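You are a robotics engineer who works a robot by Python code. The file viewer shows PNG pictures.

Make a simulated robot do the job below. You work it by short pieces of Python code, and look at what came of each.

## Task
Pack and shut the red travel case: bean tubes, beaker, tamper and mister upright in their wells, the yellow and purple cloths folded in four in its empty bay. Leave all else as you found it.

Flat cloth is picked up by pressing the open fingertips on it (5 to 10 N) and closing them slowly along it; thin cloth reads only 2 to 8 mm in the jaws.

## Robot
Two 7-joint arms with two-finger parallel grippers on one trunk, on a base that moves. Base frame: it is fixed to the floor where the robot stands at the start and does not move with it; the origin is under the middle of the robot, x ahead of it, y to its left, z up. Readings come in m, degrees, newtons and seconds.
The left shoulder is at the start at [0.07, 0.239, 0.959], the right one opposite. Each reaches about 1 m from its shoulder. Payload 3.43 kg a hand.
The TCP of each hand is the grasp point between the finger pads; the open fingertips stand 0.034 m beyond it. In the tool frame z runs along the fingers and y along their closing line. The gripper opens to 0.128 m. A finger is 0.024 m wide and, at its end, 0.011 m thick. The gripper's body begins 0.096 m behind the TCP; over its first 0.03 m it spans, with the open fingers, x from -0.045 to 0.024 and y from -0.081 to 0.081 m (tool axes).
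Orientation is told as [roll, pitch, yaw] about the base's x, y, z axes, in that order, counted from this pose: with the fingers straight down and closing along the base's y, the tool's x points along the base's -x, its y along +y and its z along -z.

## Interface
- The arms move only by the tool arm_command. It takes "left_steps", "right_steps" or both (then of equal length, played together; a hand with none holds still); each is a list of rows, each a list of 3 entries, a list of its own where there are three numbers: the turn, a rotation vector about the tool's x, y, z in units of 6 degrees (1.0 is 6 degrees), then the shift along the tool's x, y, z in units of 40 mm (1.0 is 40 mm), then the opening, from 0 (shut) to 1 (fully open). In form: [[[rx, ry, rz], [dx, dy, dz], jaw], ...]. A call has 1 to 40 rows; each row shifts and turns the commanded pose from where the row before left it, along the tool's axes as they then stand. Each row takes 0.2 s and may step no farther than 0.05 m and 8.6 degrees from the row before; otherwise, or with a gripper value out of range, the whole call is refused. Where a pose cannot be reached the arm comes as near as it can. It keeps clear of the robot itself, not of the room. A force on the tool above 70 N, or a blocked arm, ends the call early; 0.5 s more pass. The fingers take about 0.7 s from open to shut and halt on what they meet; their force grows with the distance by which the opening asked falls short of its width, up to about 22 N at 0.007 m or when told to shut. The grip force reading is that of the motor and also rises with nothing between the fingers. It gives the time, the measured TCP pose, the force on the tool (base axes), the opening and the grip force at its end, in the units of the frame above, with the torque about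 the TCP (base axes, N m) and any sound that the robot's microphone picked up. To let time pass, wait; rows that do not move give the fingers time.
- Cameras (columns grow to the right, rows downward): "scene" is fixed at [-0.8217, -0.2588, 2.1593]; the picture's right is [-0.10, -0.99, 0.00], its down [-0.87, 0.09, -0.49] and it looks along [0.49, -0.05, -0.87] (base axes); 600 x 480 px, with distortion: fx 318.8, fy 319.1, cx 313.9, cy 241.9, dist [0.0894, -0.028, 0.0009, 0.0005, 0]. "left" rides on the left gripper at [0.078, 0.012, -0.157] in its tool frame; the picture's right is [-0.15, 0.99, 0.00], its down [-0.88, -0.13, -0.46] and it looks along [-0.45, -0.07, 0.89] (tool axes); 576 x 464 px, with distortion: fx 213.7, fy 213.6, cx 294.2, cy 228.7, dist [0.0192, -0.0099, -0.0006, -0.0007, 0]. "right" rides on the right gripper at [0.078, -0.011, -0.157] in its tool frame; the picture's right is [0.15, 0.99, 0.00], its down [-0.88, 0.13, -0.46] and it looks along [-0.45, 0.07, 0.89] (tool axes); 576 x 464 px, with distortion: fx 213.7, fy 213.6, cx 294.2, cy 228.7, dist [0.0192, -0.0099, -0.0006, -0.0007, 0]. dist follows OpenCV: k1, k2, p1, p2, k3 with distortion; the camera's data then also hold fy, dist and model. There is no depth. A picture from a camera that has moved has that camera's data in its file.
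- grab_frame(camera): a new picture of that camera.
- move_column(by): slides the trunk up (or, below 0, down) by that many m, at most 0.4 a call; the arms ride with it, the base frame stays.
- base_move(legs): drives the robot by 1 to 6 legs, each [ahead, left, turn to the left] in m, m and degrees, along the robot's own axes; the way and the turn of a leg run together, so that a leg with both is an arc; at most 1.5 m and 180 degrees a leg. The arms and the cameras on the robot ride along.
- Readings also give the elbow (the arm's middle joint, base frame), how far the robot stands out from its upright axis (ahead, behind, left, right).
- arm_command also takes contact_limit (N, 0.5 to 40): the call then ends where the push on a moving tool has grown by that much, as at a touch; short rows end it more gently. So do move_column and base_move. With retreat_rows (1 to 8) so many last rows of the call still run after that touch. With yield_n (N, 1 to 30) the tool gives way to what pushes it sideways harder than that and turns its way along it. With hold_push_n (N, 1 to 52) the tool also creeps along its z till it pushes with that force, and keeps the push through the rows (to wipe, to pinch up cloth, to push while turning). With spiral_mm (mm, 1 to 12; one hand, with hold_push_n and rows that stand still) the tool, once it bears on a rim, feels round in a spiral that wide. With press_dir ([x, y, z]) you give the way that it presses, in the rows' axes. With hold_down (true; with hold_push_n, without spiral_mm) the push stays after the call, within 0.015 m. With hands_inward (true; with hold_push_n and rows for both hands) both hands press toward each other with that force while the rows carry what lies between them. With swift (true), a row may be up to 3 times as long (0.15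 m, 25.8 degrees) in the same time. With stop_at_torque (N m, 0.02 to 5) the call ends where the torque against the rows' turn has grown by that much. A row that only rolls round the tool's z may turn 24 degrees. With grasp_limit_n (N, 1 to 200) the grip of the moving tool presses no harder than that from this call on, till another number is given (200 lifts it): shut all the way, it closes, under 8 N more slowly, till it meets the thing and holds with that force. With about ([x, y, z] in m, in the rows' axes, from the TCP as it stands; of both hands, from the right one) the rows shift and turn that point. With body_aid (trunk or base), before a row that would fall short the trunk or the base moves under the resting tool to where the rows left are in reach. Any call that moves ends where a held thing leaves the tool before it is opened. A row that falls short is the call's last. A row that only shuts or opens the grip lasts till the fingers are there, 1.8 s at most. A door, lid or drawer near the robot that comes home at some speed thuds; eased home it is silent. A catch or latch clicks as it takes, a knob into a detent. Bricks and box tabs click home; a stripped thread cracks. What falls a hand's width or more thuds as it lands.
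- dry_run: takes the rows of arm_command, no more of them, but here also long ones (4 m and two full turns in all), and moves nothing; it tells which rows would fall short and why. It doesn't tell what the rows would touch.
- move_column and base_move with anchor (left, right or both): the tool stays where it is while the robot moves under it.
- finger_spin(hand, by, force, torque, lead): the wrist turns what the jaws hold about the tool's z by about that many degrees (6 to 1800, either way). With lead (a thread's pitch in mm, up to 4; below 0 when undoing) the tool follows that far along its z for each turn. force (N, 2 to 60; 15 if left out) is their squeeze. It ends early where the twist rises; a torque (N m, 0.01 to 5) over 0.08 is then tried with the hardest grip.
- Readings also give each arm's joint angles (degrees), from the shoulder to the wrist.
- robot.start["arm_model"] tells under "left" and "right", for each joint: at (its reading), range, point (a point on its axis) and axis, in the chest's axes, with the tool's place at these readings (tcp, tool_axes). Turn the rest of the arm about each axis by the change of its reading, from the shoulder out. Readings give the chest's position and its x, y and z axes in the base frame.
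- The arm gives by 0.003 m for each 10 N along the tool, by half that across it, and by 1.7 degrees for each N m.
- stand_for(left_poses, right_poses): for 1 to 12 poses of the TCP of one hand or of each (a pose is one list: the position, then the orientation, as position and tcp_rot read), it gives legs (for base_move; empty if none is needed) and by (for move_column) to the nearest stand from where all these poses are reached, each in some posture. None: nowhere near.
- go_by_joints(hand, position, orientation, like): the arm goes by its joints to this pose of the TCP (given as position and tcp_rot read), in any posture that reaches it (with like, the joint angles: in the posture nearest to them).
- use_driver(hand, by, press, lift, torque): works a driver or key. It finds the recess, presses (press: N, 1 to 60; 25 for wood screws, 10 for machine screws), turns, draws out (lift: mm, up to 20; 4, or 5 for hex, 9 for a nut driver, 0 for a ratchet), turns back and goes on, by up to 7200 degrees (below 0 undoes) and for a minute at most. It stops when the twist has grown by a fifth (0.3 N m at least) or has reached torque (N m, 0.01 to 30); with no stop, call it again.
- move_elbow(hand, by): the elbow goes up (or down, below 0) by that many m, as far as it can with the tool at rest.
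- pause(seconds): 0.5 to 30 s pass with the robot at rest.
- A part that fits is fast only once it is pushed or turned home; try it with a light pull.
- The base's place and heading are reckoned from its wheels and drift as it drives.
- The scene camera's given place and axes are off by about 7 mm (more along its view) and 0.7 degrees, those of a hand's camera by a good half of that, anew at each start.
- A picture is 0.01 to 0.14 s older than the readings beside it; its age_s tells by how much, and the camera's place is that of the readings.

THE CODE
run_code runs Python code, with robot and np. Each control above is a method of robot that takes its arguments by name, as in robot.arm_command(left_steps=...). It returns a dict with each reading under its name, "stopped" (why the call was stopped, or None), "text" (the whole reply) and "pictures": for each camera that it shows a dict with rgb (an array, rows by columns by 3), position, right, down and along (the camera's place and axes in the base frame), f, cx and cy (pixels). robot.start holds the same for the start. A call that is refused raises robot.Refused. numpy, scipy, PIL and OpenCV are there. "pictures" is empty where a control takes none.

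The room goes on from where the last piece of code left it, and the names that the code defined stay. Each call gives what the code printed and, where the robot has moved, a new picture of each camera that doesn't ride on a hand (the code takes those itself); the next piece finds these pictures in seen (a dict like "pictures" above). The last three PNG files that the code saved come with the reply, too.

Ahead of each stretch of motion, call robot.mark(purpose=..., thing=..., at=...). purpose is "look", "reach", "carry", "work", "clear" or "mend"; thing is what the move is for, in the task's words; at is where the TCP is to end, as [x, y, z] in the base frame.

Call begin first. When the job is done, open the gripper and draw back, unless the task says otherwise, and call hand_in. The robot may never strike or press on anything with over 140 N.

Request:
begin()

```text
The code runs in /workdir/runs/start0.
t: 0.0
left_position: [0.5396, 0.4816, 1.1068]
left_tcp_rot: [0.0, 0.0, 0.0]
left_force: [0.0, 0.0, 0.0]
left_moment: [0.0, 0.0, 0.0]
left_finger_gap: 0.1278
left_gripper_force: 0.1
left_joint angles: [-20.9, 137.1, 31.6, 74.5, 131.7, -102.0, 11.1]
left_elbow: [0.212, 0.5191, 1.253]
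right_position: [0.5098, -0.1146, 1.1343]
right_tcp_rot: [0.0, 0.1, -0.1]
right_force: [0.0, 0.0, 0.0]
right_moment: [0.0, 0.0, 0.0]
right_finger_gap: 0.1278
right_gripper_force: 0.0
right_joint angles: [149.2, 21.5, -116.5, 84.6, -37.2, 97.2, -126.7]
right_elbow: [0.292, -0.369, 1.303]
trunk travel left (down, up): [-0.439, 0.501]
robot x, y, heading: [-0.0004, 0.0035, 0.1]
stands out: [0.58, 0.3, 0.6, 0.45]
chest position: [0.0031, 0.001, 0.9587]
chest axes: [[1.0, -0.0001, -0.0033], [0.0001, 1.0, -0.0011], [0.0033, 0.0011, 1.0]]
at 0 s; pictures: scene
```

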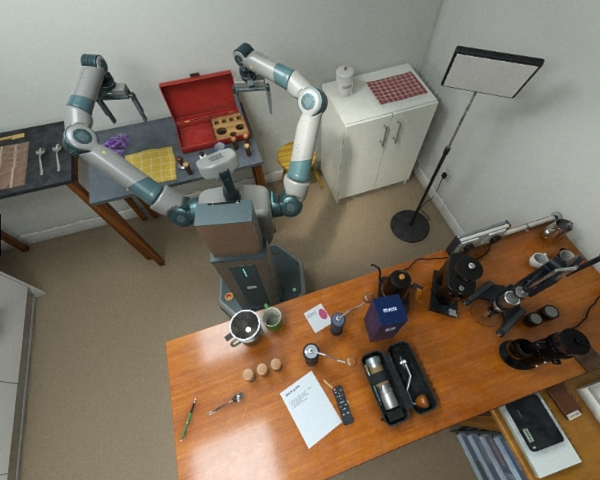

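```python
from PIL import Image
import json
print(robot.start.keys())
print(robot.start['arm_model'])
P={}
for c in ['scene','left','right']:
    r=robot.grab_frame(camera=c)
    print(r.keys())
    p=r['pictures'][c]
    P[c]=p
    print({k:v for k,v in p.items() if k!='rgb'})
Image.fromarray(P['scene']['rgb']).crop((60,40,300,232)).resize((1200,960),Image.LANCZOS).save('s.png')
Image.fromarray(P['left']['rgb']).resize((1152,928),Image.LANCZOS).save('l.png')
Image.fromarray(P['right']['rgb']).resize((1152,928),Image.LANCZOS).save('r.png')
```

```text
dict_keys(['stopped', 'text', 't', 'left_position', 'left_tcp_rot', 'left_force', 'left_moment', 'left_finger_gap', 'left_gripper_force', 'left_joint angles', 'left_elbow', 'right_position', 'right_tcp_rot', 'right_force', 'right_moment', 'right_finger_gap', 'right_gripper_force', 'right_joint angles', 'right_elbow', 'trunk travel left (down, up)', 'robot x, y, heading', 'stands out', 'chest position', 'chest axes', 'pictures', 'arm_model'])
{'left': {'at': [-20.92, 137.09, 31.59, 74.48, 131.69, -102.03, 11.08], 'range': [[-66.0, 170.0], [-23.0, 147.0], [-147.0, 147.0], [2.0, 144.0], [-164.0, 164.0], [-115.0, 115.0], [-172.0, 172.0]], 'point': [[0.0669, 0.1622, 0.0008], [0.0669, 0.2384, 0.0008], [0.1002, 0.3258, 0.089], [0.208, 0.5172, 0.2956], [0.3114, 0.5217, 0.34], [0.5308, 0.4788, 0.389], [0.5312, 0.4789, 0.334]], 'axis': [[0.0, -1.0, -0.0011], [0.9353, 0.0004, -0.354], [-0.2592, -0.6801, -0.6857], [0.2847, 0.6247, -0.7272], [-0.9586, 0.1878, -0.214], [-0.1915, -0.9815, -0.0034], [-0.0062, -0.0022, 1.0]], 'slides': [False, False, False, False, False, False, False], 'tcp': [0.5323, 0.4793, 0.153], 'tool_axes': [[-1.0, -0.0007, -0.0062], [-0.0007, 1.0, 0.0022], [0.0062, 0.0022, -1.0]]}, 'right': {'at': [149.22, 21.45, -116.53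, 84.59, -37.16, 97.24, -126.71], 'range': [[-66.0, 170.0], [-23.0, 147.0], [-147.0, 147.0], [2.0, 144.0], [-164.0, 164.0], [-115.0, 115.0], [-172.0, 172.0]], 'point': [[0.0669, -0.1643, 0.0004], [0.0669, -0.2405, 0.0003], [0.1277, -0.2876, 0.1032], [0.2878, -0.3704, 0.3452], [0.3653, -0.2993, 0.3851], [0.5011, -0.1174, 0.415], [0.5014, -0.1173, 0.36]], 'axis': [[0.0, -1.0, -0.0011], [0.8608, 0.0006, -0.5089], [0.4736, -0.3666, 0.8008], [-0.6871, 0.415, 0.5964], [0.5932, 0.7944, 0.1305], [-0.801, 0.5986, -0.0031], [0.0052, 0.0018, -1.0]], 'slides': [False, False, False, False, False, False, False], 'tcp': [0.5023, -0.117, 0.179], 'tool_axes': [[-1.0, 0.0011, -0.0052], [0.0011, 1.0, 0.0018], [0.0052, 0.0018, -1.0]]}}
dict_keys(['stopped', 'text', 'taken', 'pictures'])
{'position': array([-0.8217, -0.2588,  2.1593]), 'right': array([-0.1028, -0.9947,  0.    ]), 'down': array([-0.8655,  0.0894, -0.4928]), 'along': array([ 0.4902, -0.0507, -0.8702]), 'f': 318.8, 'cx': 313.9, 'cy': 241.9, 'fy': 319.1, 'dist': array([ 0.0894, -0.028 ,  0.0009,  0.0005,  0.    ]), 'model': 'radial', 'age_s': 0.119}
dict_keys(['stopped', 'text', 'taken', 'pictures'])
{'position': array([0.4619, 0.4927, 1.2632]), 'right': array([0.1472, 0.9891, 0.0014]), 'down': array([ 0.8811, -0.1317,  0.4543]), 'along': array([ 0.4496, -0.0656, -0.8909]), 'f': 213.7, 'cx': 294.2, 'cy': 228.7, 'fy': 213.6, 'dist': array([ 0.0192, -0.0099, -0.0006, -0.0007,  0.    ]), 'model': 'radial', 'age_s': 0.023}
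dict_keys(['stopped', 'text', 'taken', 'pictures'])
{'position': array([ 0.4329, -0.1252,  1.2915]), 'right': array([-0.1439,  0.9896,  0.0013]), 'down': array([0.882 , 0.1277, 0.4536]), 'along': array([ 0.4487,  0.0664, -0.8913]), 'f': 213.7, 'cx': 294.2, 'cy': 228.7, 'fy': 213.6, 'dist': array([ 0.0192, -0.0099, -0.0006, -0.0007,  0.    ]), 'model': 'radial', 'age_s': 0.031}
at 0 s; pictures: s.png, l.png, r.png
```

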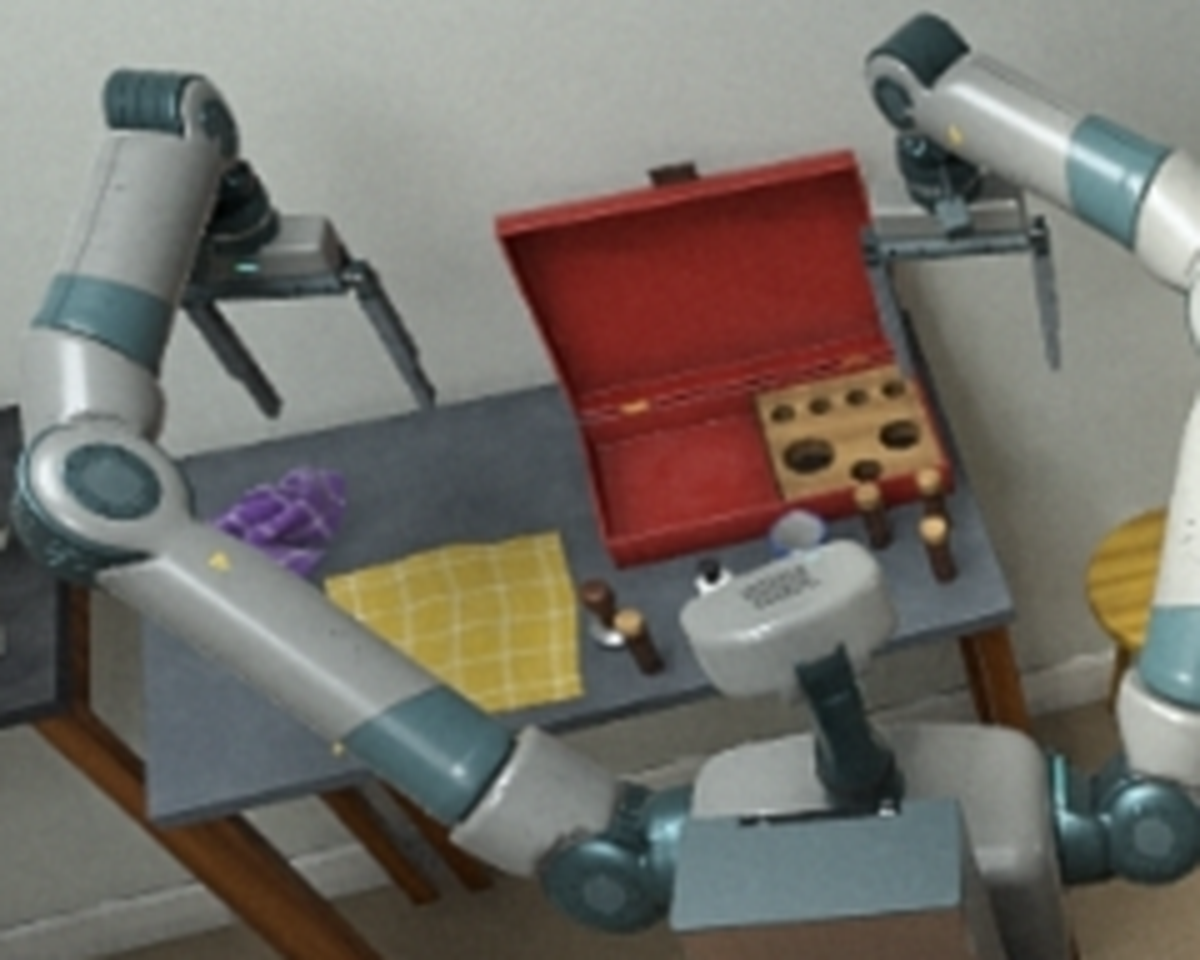

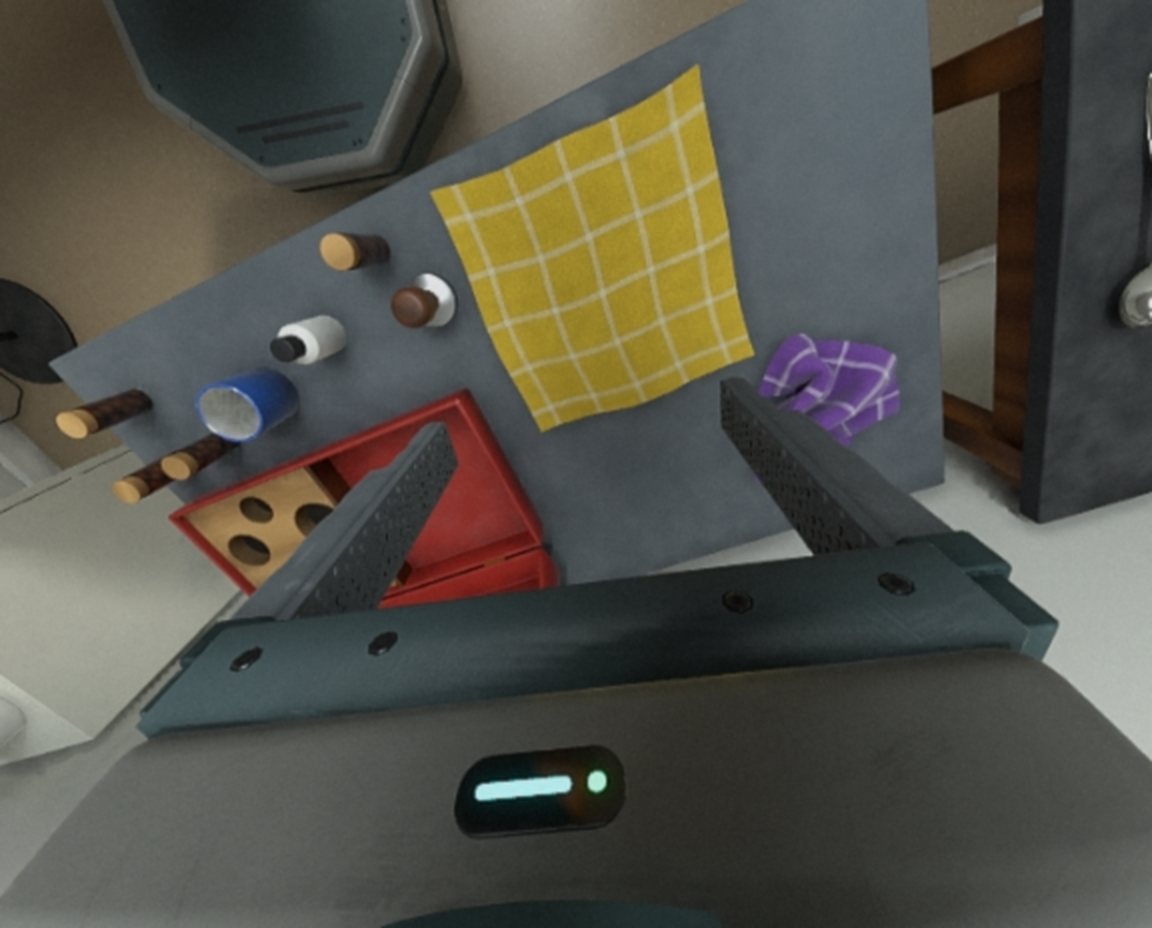

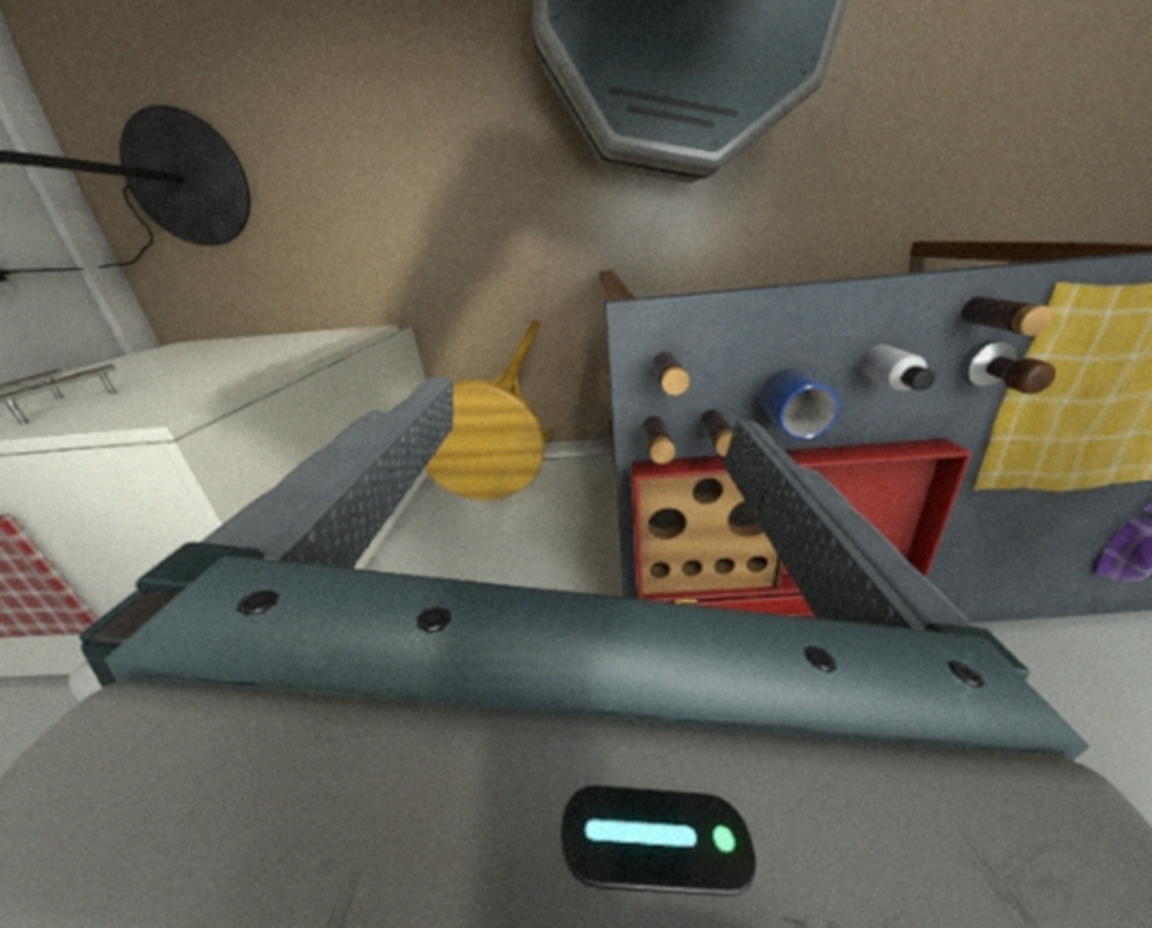

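```python
import cv2
from scipy.spatial.transform import Rotation as Rot
from scipy.optimize import least_squares
from PIL import ImageDraw
np.set_printoptions(precision=4,suppress=True,linewidth=150)
def grab(c,n=4):
    ps=[robot.grab_frame(camera=c)['pictures'][c] for _ in range(n)]
    p=dict(ps[-1]); p['rgb']=np.mean([q['rgb'].astype(float) for q in ps],0).round().astype(np.uint8)
    return p
def KD(p): return np.array([[p['f'],0,p['cx']],[0,p['fy'],p['cy']],[0,0,1.]]),np.array(p['dist'],float)
def RC(p):
    R=np.array([p['right'],p['down'],p['along']],float).T
    u,s,vt=np.linalg.svd(R); return u@vt
def ray(p,u,v):
    K,D=KD(p); x=cv2.undistortPoints(np.array([[[u,v]]],float),K,D)[0,0]
    d=RC(p)@np.array([x[0],x[1],1]); return np.array(p['position'],float),d/np.linalg.norm(d)
def onz(p,u,v,z):
    o,d=ray(p,u,v); return o+d*(z-o[2])/d[2]
def proj(p,X):
    K,D=KD(p); X=np.atleast_2d(np.array(X,float)); Xc=(X-p['position'])@RC(p)
    return cv2.projectPoints(Xc,np.zeros(3),np.zeros(3),K,D)[0][:,0]
def tri(*obs):
    A=np.zeros((3,3));b=np.zeros(3);rs=[]
    for p,u,v in obs:
        o,d=ray(p,u,v); M=np.eye(3)-np.outer(d,d); A+=M;b+=M@o; rs.append((o,M))
    X=np.linalg.solve(A,b); return X,[round(float(np.linalg.norm(M@(X-o))),4) for o,M in rs]
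def zoom(p,box,name,s=None,pts=None,step=10,gain=1.0,lines=None):
    x0,y0,x1,y1=box; s=s or int(min(1200/(x1-x0),1000/(y1-y0)))
    a=p['rgb']
    if gain!=1: a=(255*(a/255.)**(1/gain)).astype(np.uint8)
    im=Image.fromarray(a).crop(box).resize(((x1-x0)*s,(y1-y0)*s),Image.BICUBIC); d=ImageDraw.Draw(im)
    f=lambda u,v:((u-x0+.5)*s,(v-y0+.5)*s)
    for u in range((x0//step+1)*step,x1,step):
        X=f(u,0)[0]; d.line([X,0,X,8],fill='cyan'); d.text((X+2,8),str(u),fill='cyan')
    for v in range((y0//step+1)*step,y1,step):
        Y=f(0,v)[1]; d.line([0,Y,8,Y],fill='cyan'); d.text((10,Y-5),str(v),fill='cyan')
    for u in range((x0//step+1)*step,x1,step):
        for v in range((y0//step+1)*step,y1,step):
            X,Y=f(u,v); d.rectangle([X-.5,Y-.5,X+.5,Y+.5],fill='cyan')
    if pts is not None:
        for u,v in pts:
            X,Y=f(u,v); d.line([X-4,Y,X+4,Y],fill='lime'); d.line([X,Y-4,X,Y+4],fill='lime')
    if lines is not None:
        for L in lines: d.line([f(u,v) for u,v in L],fill='lime')
    im.save(name); return s
S0=grab('scene',8);L0=grab('left',8);R0=grab('right',8)
print(zoom(L0,(15,100,255,300),'l.png',gain=1.3))
print(zoom(R0,(295,125,535,325),'r.png',gain=1.3))
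print(zoom(S0,(150,60,270,190),'s.png',gain=1.3))
```

```text
5
5
7
at 0 s; pictures: l.png, r.png, s.png
```

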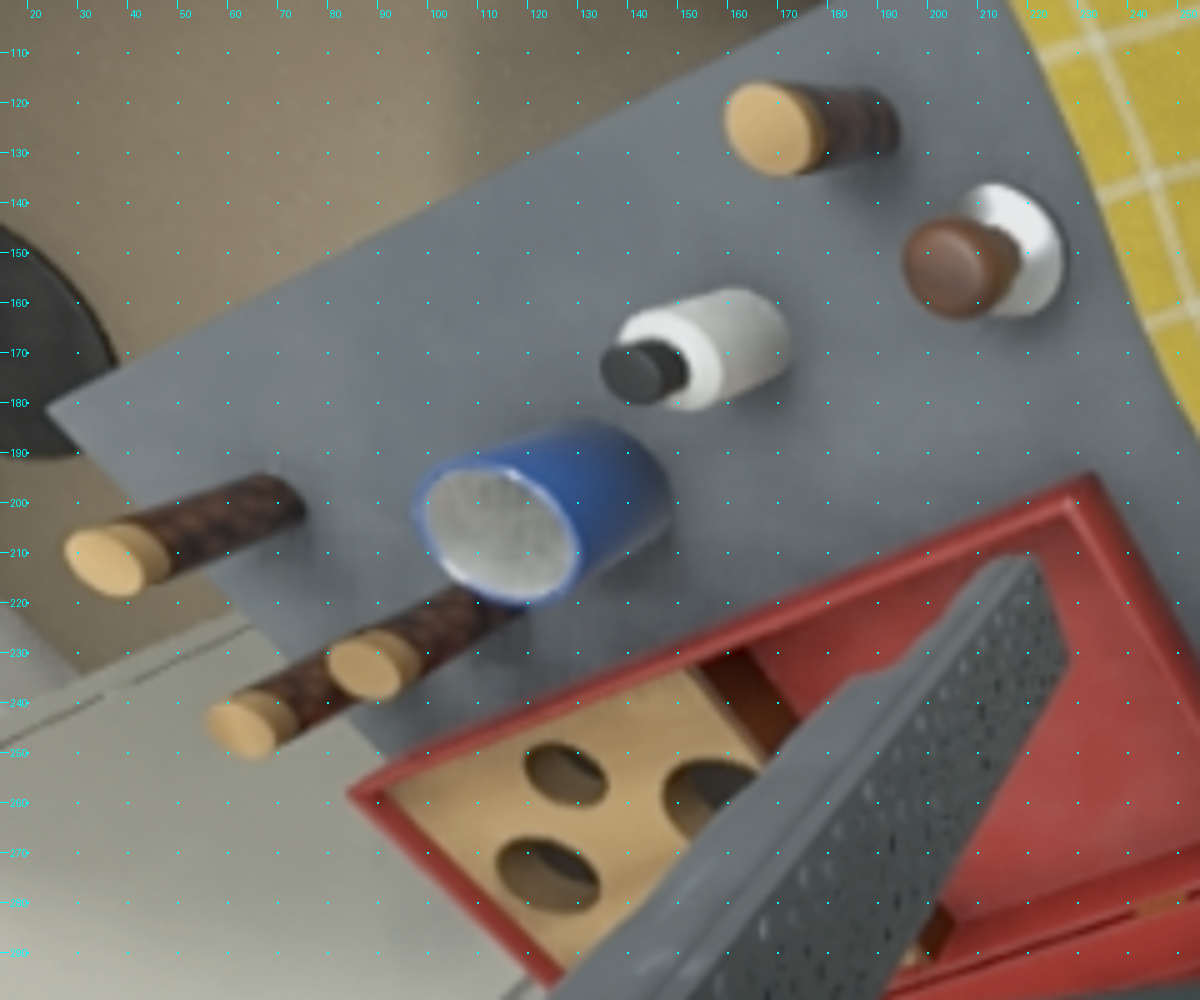

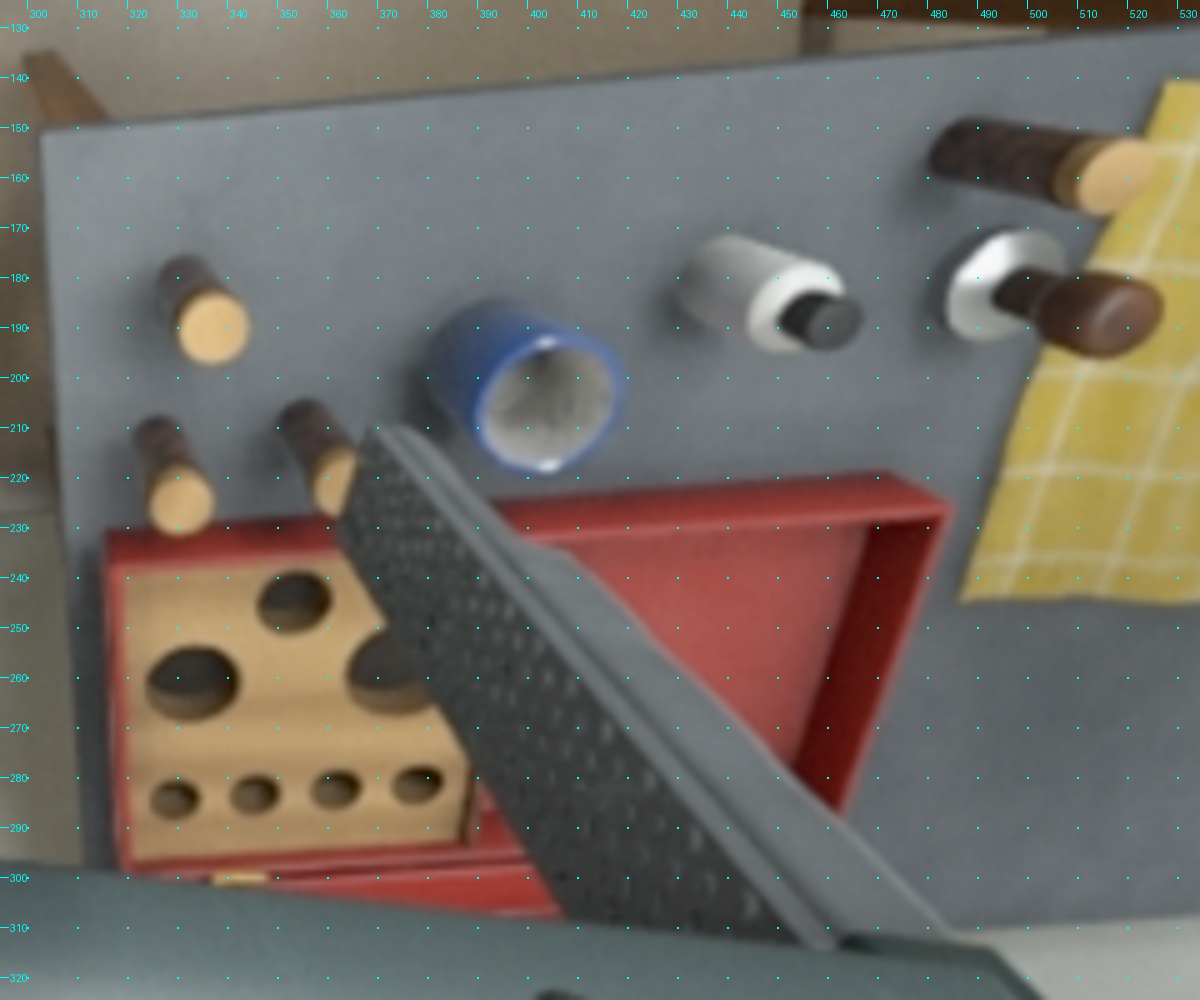

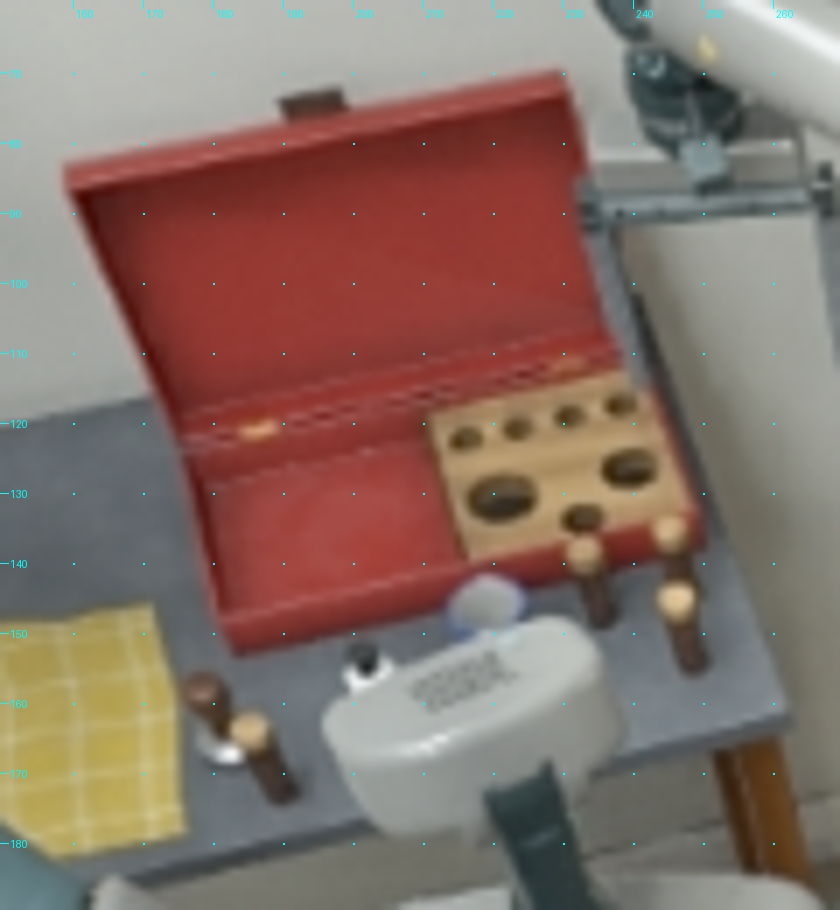

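```python
pts={
'tubeA':[(L0,168.3,125.3),(R0,517.8,159.5),(S0,185.3,163.5)],
'tubeB':[(L0,35.3,211.8),(R0,337.3,190),(S0,246.2,145)],
'tubeC':[(L0,63,244.6),(R0,330.8,225),(S0,245.4,135.2)],
'tubeD':[(L0,87.6,232.8),(S0,233,138.3)],
'beaker':[(L0,114,206.3),(R0,404.4,205.2),(S0,219,146.5)],
'mister':[(L0,140.8,174.3),(R0,461.3,189.2),(S0,201.7,153.3)],
'tamper':[(L0,203,153.2),(R0,519,187.5),(S0,178.3,157.7)],
'tampbase':[(L0,215,149.5),(R0,495.8,181.5)],
'tabFR':[(L0,23.5,181.3),(R0,302.5,150.5),(S0,262.3,161.3)],
'caseFLtop':[(L0,228.5,199.5),(R0,484.5,226),(S0,181,148.8)],
'caseFLbot':[(L0,233,193.6),(R0,471.5,218.5),(S0,183,153.2)],
'caseFRtop':[(L0,83.5,258),(R0,315.8,237),(S0,249.5,132.3)],
'wMis':[(L0,127.7,254.3),(R0,353.3,244.8),(S0,232.6,133.7)],
'wTamp':[(L0,124.1,274.5),(R0,333,261),(S0,239.5,126.3)],
'wBeak':[(R0,375,258.5),(S0,221.3,130.5)],
'w1':[(R0,329.4,284.5),(S0,238.3,117.3)],
'w2':[(R0,345.5,283.4),(S0,230.9,118.9)],
'w3':[(R0,361.7,282.3),(S0,223.4,120.5)],
'w4':[(R0,378,281.2),(S0,215.9,122.1)],
'yFR':[(L0,215.5,96),(R0,527.6,140.7),(S0,176,178.3)],
'yBR':[(L0,270.7,215.5),(R0,486.4,244.5),(S0,171.3,145.6)],
}
for k,o in pts.items(): print(k,*tri(*o))
# bundle adjust camera poses
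cams=[L0,R0,S0]
def adj(p,d):
    q=dict(p); R=Rot.from_rotvec(d[3:]).as_matrix()@RC(p)
    q['position']=np.array(p['position'])+d[:3]; q['right'],q['down'],q['along']=R.T; return q
names=list(pts); X0=np.array([tri(*pts[k])[0] for k in names])
def res(x):
    cs=[adj(c,x[6*i:6*i+6]) for i,c in enumerate(cams)]; X=x[18:].reshape(-1,3); r=[]
    for k,Xk in zip(names,X):
        for p,u,v in pts[k]:
            i=[j for j,c in enumerate(cams) if c is p][0]
            r+=list((proj(cs[i],Xk)[0]-[u,v])/0.5)
    for i,s in enumerate([.55,.55,1]):
        r+=list(x[6*i:6*i+3]/(.005*s))+list(x[6*i+3:6*i+6]/np.radians(.5*s))
    return np.array(r)
sol=least_squares(res,np.r_[np.zeros(18),X0.ravel()],loss='soft_l1')
print(sol.x[:18].reshape(3,6),np.std(sol.fun))
W=dict(zip(names,sol.x[18:].reshape(-1,3)))
for k in names: print(k,W[k])
L0a,R0a,S0a=[adj(c,sol.x[6*i:6*i+6]) for i,c in enumerate(cams)]
dS=sol.x[12:18]
print(zoom(L0,(200,20,470,260),'l.png',gain=1.2))
print(zoom(S0,(70,110,190,215),'s.png',gain=1.3))
```

```text
tubeA [0.4404 0.2919 0.8797] [0.0013, 0.0017, 0.0015]
tubeB [ 0.5456 -0.0236  0.8786] [0.0014, 0.0027, 0.0025]
tubeC [ 0.623  -0.0191  0.8768] [0.001, 0.0022, 0.0028]
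tubeD [0.6058 0.0474 0.8764] [0.0012, 0.0012]
beaker [0.5591 0.1252 0.8698] [0.0015, 0.0018, 0.0013]
mister [0.507  0.2132 0.881 ] [0.0015, 0.003, 0.0033]
tamper [0.489  0.3317 0.876 ] [0.0016, 0.001, 0.0011]
tampbase [0.4909 0.3335 0.8213] [0.0004, 0.0004]
tabFR [ 0.4921 -0.0997  0.8038] [0.0028, 0.0035, 0.0016]
caseFLtop [0.5861 0.3389 0.8462] [0.0003, 0.0023, 0.0025]
caseFLbot [0.586  0.3389 0.8096] [0.0006, 0.0007, 0.001]
caseFRtop [ 0.6766 -0.0378  0.845 ] [0.0018, 0.0038, 0.0043]
wMis [0.6873 0.0604 0.8359] [0.001, 0.0014, 0.0022]
wTamp [0.7431 0.0213 0.836 ] [0.0016, 0.002, 0.0034]
wBeak [0.713  0.1226 0.8434] [0.0, 0.0]
w1 [0.8061 0.0242 0.8513] [0.0002, 0.0002]
w2 [0.7991 0.0676 0.8483] [0.0004, 0.0004]
w3 [0.7921 0.1113 0.8453] [0.0009, 0.0009]
w4 [0.784  0.1548 0.8434] [0.0012, 0.0012]
yFR [0.404  0.3596 0.8121] [0.0014, 0.0014, 0.0004]
yBR [0.6483 0.4098 0.8126] [0.0015, 0.0011, 0.0023]
[[-0.0012  0.0013  0.0017 -0.0003 -0.0007 -0.0053]
 [ 0.0006 -0.0015 -0.0017 -0.0032 -0.0014  0.0025]
 [ 0.0018  0.0004 -0.      0.0015  0.0027 -0.0016]] 0.3945406663881873
tubeA [0.4394 0.2911 0.8766]
tubeB [ 0.5438 -0.0251  0.8779]
tubeC [ 0.6208 -0.0204  0.8766]
tubeD [0.6023 0.0466 0.8762]
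beaker [0.5581 0.1232 0.8686]
mister [0.5065 0.2124 0.8803]
tamper [0.4887 0.3303 0.8729]
tampbase [0.4904 0.3321 0.8167]
tabFR [ 0.4903 -0.1013  0.8033]
caseFLtop [0.5862 0.3382 0.8439]
caseFLbot [0.5861 0.3375 0.8047]
caseFRtop [ 0.6744 -0.0396  0.8434]
wMis [0.6858 0.0583 0.8345]
wTamp [0.741  0.0195 0.8348]
wBeak [0.7175 0.1239 0.835 ]
w1 [0.8172 0.0265 0.8376]
w2 [0.8074 0.0694 0.837 ]
w3 [0.7984 0.1128 0.8356]
w4 [0.7888 0.156  0.8346]
yFR [0.403  0.3592 0.8073]
yBR [0.6489 0.4101 0.8083]
4
9
at 0 s; pictures: l.png, s.png
```

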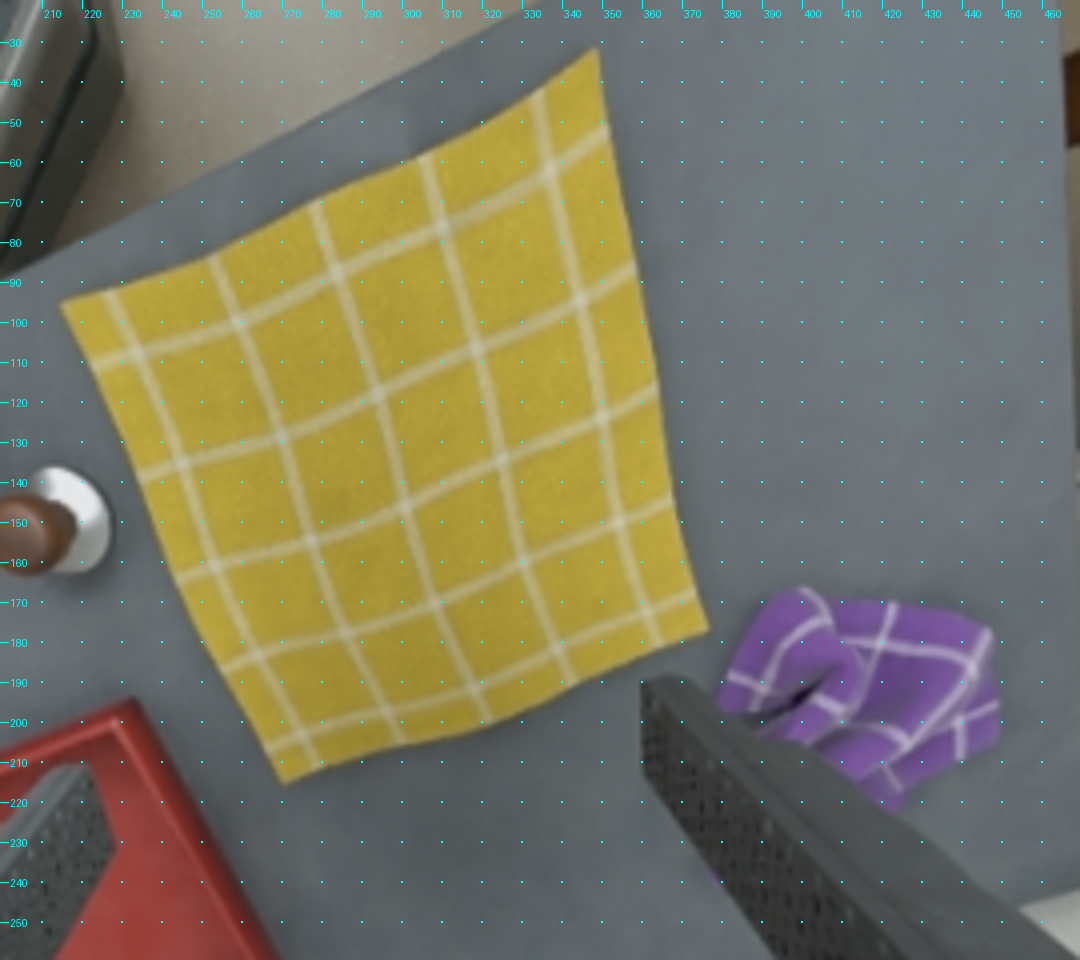

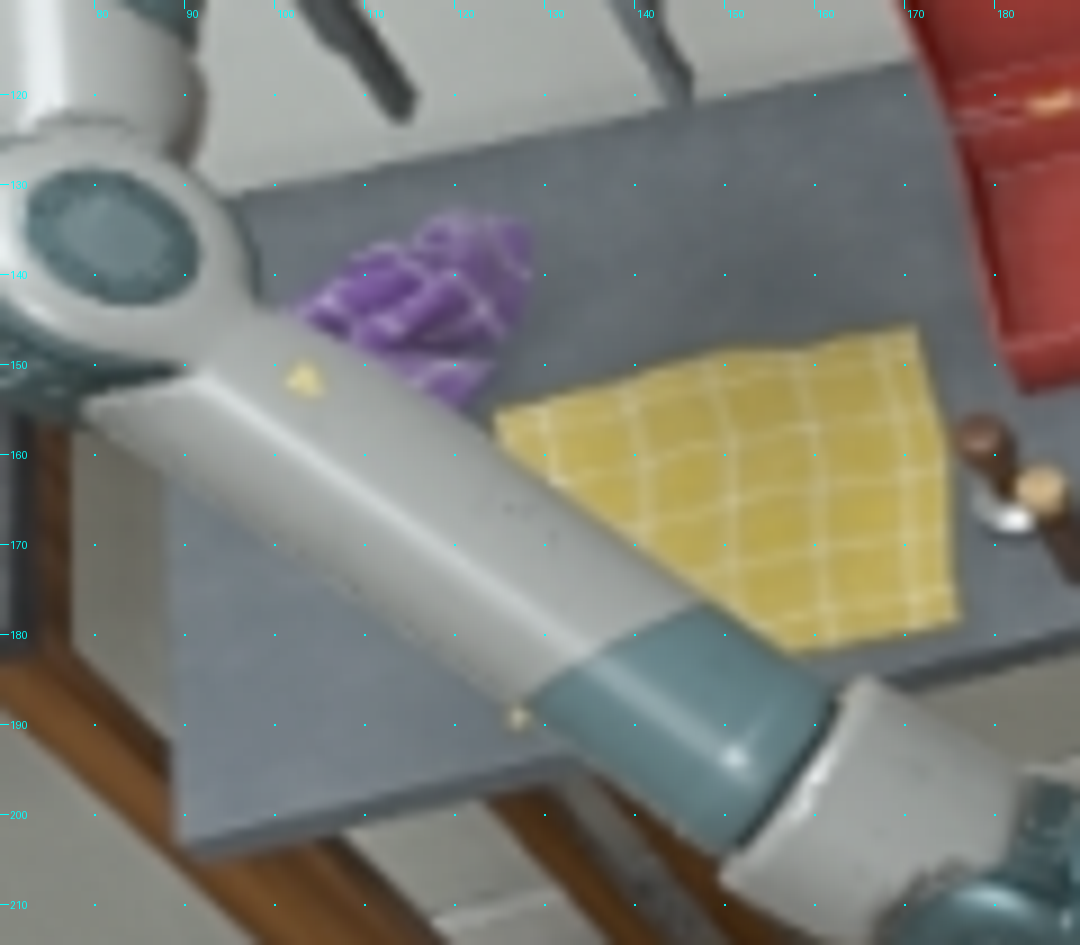

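```python
def ortho(p,z,xr,yr,name=None,s=1000,step=0.05,pts=None,gain=1.2):
    # image: up=+x, left=+y
    xs=np.arange(xr[1],xr[0],-1/s); ys=np.arange(yr[1],yr[0],-1/s)
    X,Y=np.meshgrid(xs,ys,indexing='ij'); Pw=np.stack([X,Y,np.full_like(X,z)],-1).reshape(-1,3)
    Xc=(Pw-p['position'])@RC(p); zc=np.maximum(Xc[:,2],1e-3); a=Xc[:,0]/zc;b=Xc[:,1]/zc; r2=a*a+b*b
    k1,k2,p1,p2,k3=p['dist']; rad=1+k1*r2+k2*r2*r2
    u=p['f']*(a*rad+2*p1*a*b+p2*(r2+2*a*a))+p['cx']; v=p['fy']*(b*rad+p1*(r2+2*b*b)+2*p2*a*b)+p['cy']
    u[r2>4]=-10
    im=cv2.remap(p['rgb'],u.reshape(X.shape).astype(np.float32),v.reshape(X.shape).astype(np.float32),cv2.INTER_CUBIC)
    if name:
        I=Image.fromarray((255*(im/255.)**(1/gain)).astype(np.uint8)); d=ImageDraw.Draw(I)
        gx=np.arange(np.ceil(xr[0]/step)*step,xr[1],step); gy=np.arange(np.ceil(yr[0]/step)*step,yr[1],step)
        for x in gx: d.text((2,(xr[1]-x)*s-5),'%.2f'%x,fill='cyan')
        for y in gy: d.text(((yr[1]-y)*s-10,2),'%.2f'%y,fill='cyan')
        for x in gx:
            for y in gy:
                a,b=(yr[1]-y)*s,(xr[1]-x)*s; d.rectangle([a-1,b-1,a+1,b+1],fill='cyan')
        if pts is not None:
            for q in pts:
                a,b=(yr[1]-q[1])*s,(xr[1]-q[0])*s; d.line([a-5,b,a+5,b],fill='lime'); d.line([a,b-5,a,b+5],fill='lime')
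        I.save(name)
    return im
ortho(L0a,0.805,(0.15,1.0),(-0.15,1.1),'l.png');ortho(S0a,0.805,(0.15,1.0),(-0.15,1.1),'s.png')
ortho(R0a,0.835,(0.55,0.9),(-0.08,0.42),'r.png',s=2400,step=0.02)
```

```text
at 0 s; pictures: l.png, s.png, r.png
```

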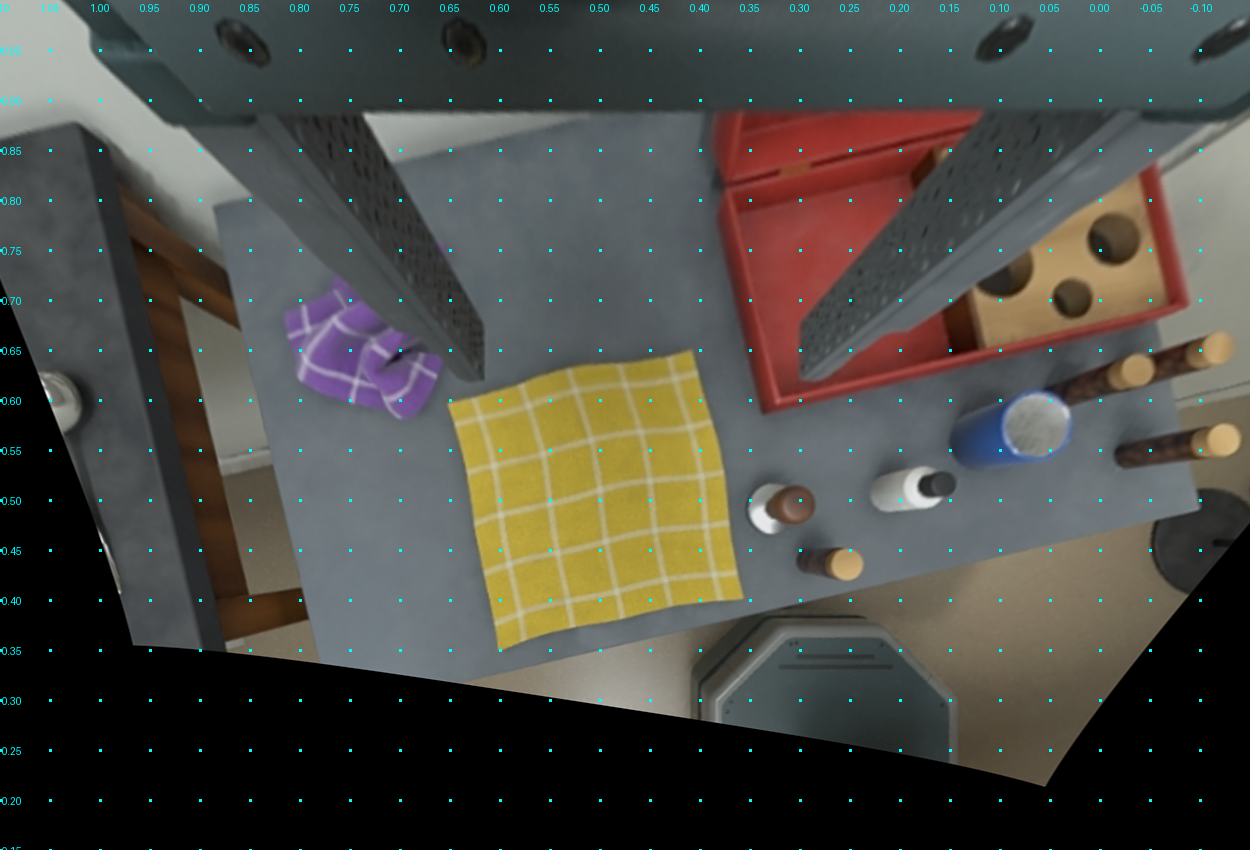

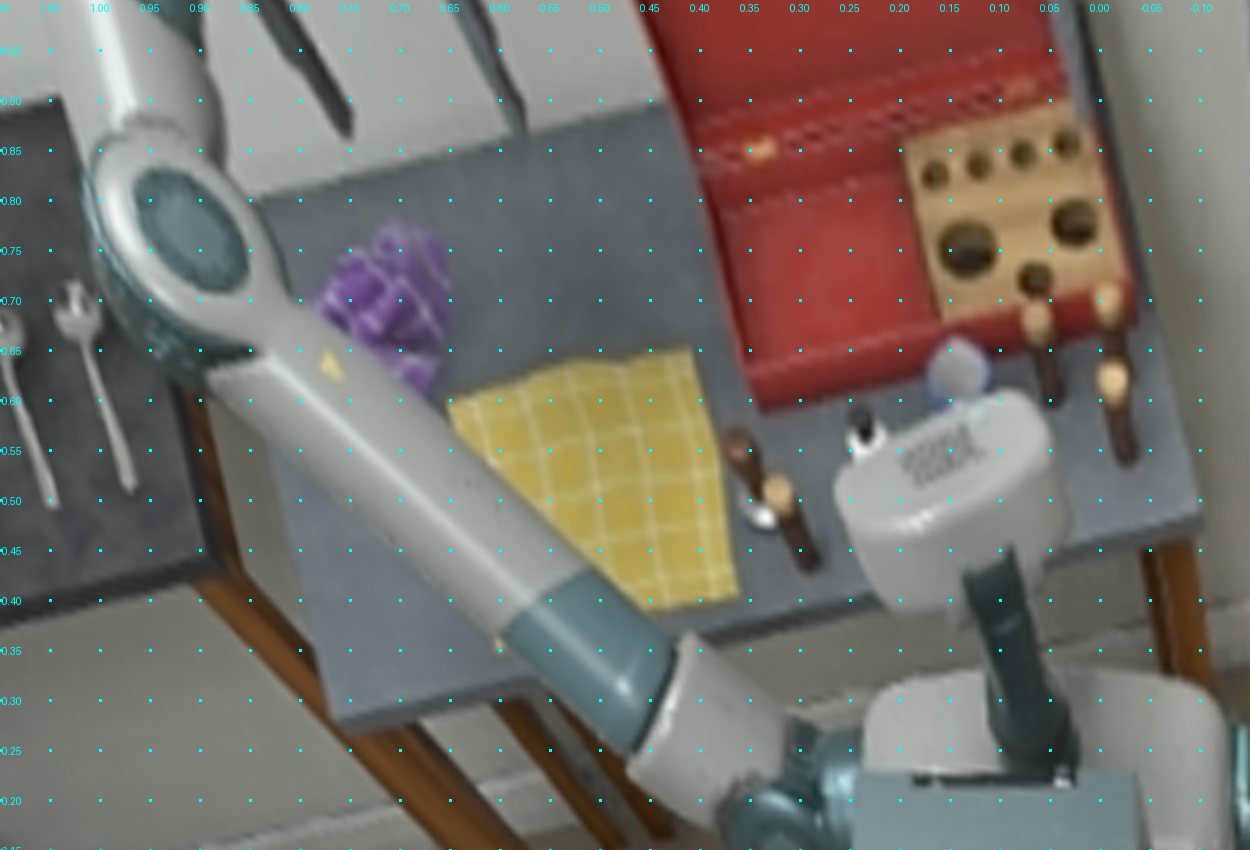

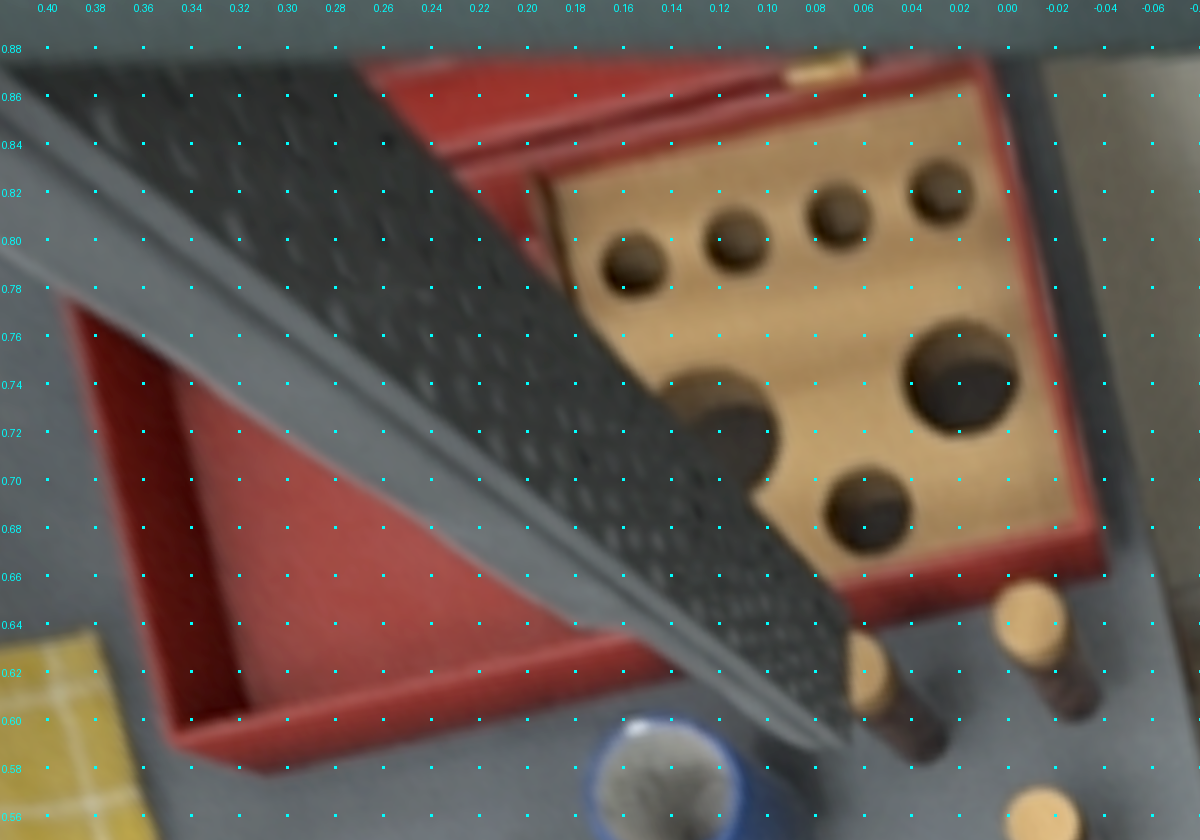

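```python
th=np.radians(13.1); E=np.array([[np.cos(th),-np.sin(th),0],[np.sin(th),np.cos(th),0],[0,0,1]])
def T(X): return np.array(X)@E      # base -> table frame (u,v,z)
def B(X): return np.array(X)@E.T
def onplane(p,u,v,ax,val):
    o,d=ray(p,u,v); o=T(o);d=T(d); return o+d*(val-o[ax])/d[ax]
for k in names: print(k,T(W[k]))
for n,uv,vv in [('rimL',(159.5,86.5),.197),('topL',(158.6,82.8),.197),('rimR',(230.5,73.2),-.191),('topR',(229.5,69.8),-.191),('hingeL',(174.5,122.5),.197),('tab',(194,72.8),.003),('tabbase',(194.5,76.3),.003)]:
    print(n,onplane(S0a,*uv,1,vv))
print('hinge',T(onz(R0a,342.5,300.3,0.844)),T(onz(L0a,247,280.5,0.844)),T(onz(S0a,186.5,121,0.844)))
for n,uv in [('tabFL',(89.5,203.5)),('tabB',(95,131.5)),('tabB2',(170,116.5))]: print(n,T(onz(S0a,*uv,.804)))
print(T(onz(L0a,472,241,.804)))
R00=np.diag([-1.,1,-1])
def RR(rpy): return Rot.from_euler('xyz',rpy,degrees=True).as_matrix()@R00
def RPY(R): return Rot.from_matrix(R@R00).as_euler('xyz',degrees=True)
r=robot.dry_run(right_steps=[[[0,0,5],[1,0,0],1],[[0,0,0],[1,0,0],1]]); print(r)
def pose(u,v,z,yaw=0,pitch=0): return [float(a) for a in B([u,v,z])]+[0,pitch,13.1+yaw]
r=robot.stand_for(right_poses=[pose(.802,-.159,.9),pose(.804,-.027,.9),pose(.524,-.148,.9),pose(.494,.184,.9),pose(.49,.27,.84),pose(.71,.27,.84)],left_poses=[pose(.49,.49,.84),pose(.83,.56,.84),pose(.75,.15,.85)]); print(r)
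zoom(S0,(200,270,400,430),'s.png',gain=1.2)
```

```text
tubeA [0.494  0.184  0.8766]
tubeB [ 0.5239 -0.1477  0.8779]
tubeC [ 0.6    -0.1606  0.8766]
tubeD [ 0.5972 -0.0911  0.8762]
beaker [ 0.5715 -0.0065  0.8686]
mister [0.5414 0.0921 0.8803]
tamper [0.5509 0.2109 0.8729]
tampbase [0.5529 0.2123 0.8167]
tabFR [ 0.4546 -0.2098  0.8033]
caseFLtop [0.6476 0.1965 0.8439]
caseFLbot [0.6473 0.1959 0.8047]
caseFRtop [ 0.6478 -0.1914  0.8434]
wMis [ 0.6812 -0.0987  0.8345]
wTamp [ 0.7262 -0.149   0.8348]
wBeak [ 0.7269 -0.0419  0.835 ]
w1 [ 0.8019 -0.1594  0.8376]
w2 [ 0.8021 -0.1154  0.837 ]
w3 [ 0.8031 -0.0711  0.8356]
w4 [ 0.8037 -0.0269  0.8346]
yFR [0.4739 0.2585 0.8073]
yBR [0.725  0.2523 0.8083]
rimL [0.9152 0.197  1.0323]
topL [0.9427 0.197  1.0352]
rimR [ 1.0002 -0.191   0.9779]
topR [ 1.0134 -0.191   0.9899]
hingeL [0.8443 0.197  0.8579]
tab [0.9295 0.003  1.0619]
tabbase [0.8375 0.003  1.1006]
hinge [ 0.8568 -0.1239  0.844 ] [0.8522 0.1322 0.844 ] [0.8544 0.1329 0.844 ]
tabFL [0.446  0.6838 0.804 ]
tabB [0.9716 0.643  0.804 ]
tabB2 [0.9748 0.2258 0.804 ]
[0.9761 0.6861 0.804 ]
{'stopped': None, 'text': 'every row is in reach', 'every row is in reach': '', 'pictures': {}}
{'stopped': None, 'text': 'legs: [[0.225, 0.15, 0.0], [0.0, 0.0, 15.0]]\nby: -0.1', 'legs': [[0.225, 0.15, 0.0], [0.0, 0.0, 15.0]], 'by': -0.1, 'pictures': {}}
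at 0 s; pictures: scene, s.png
```

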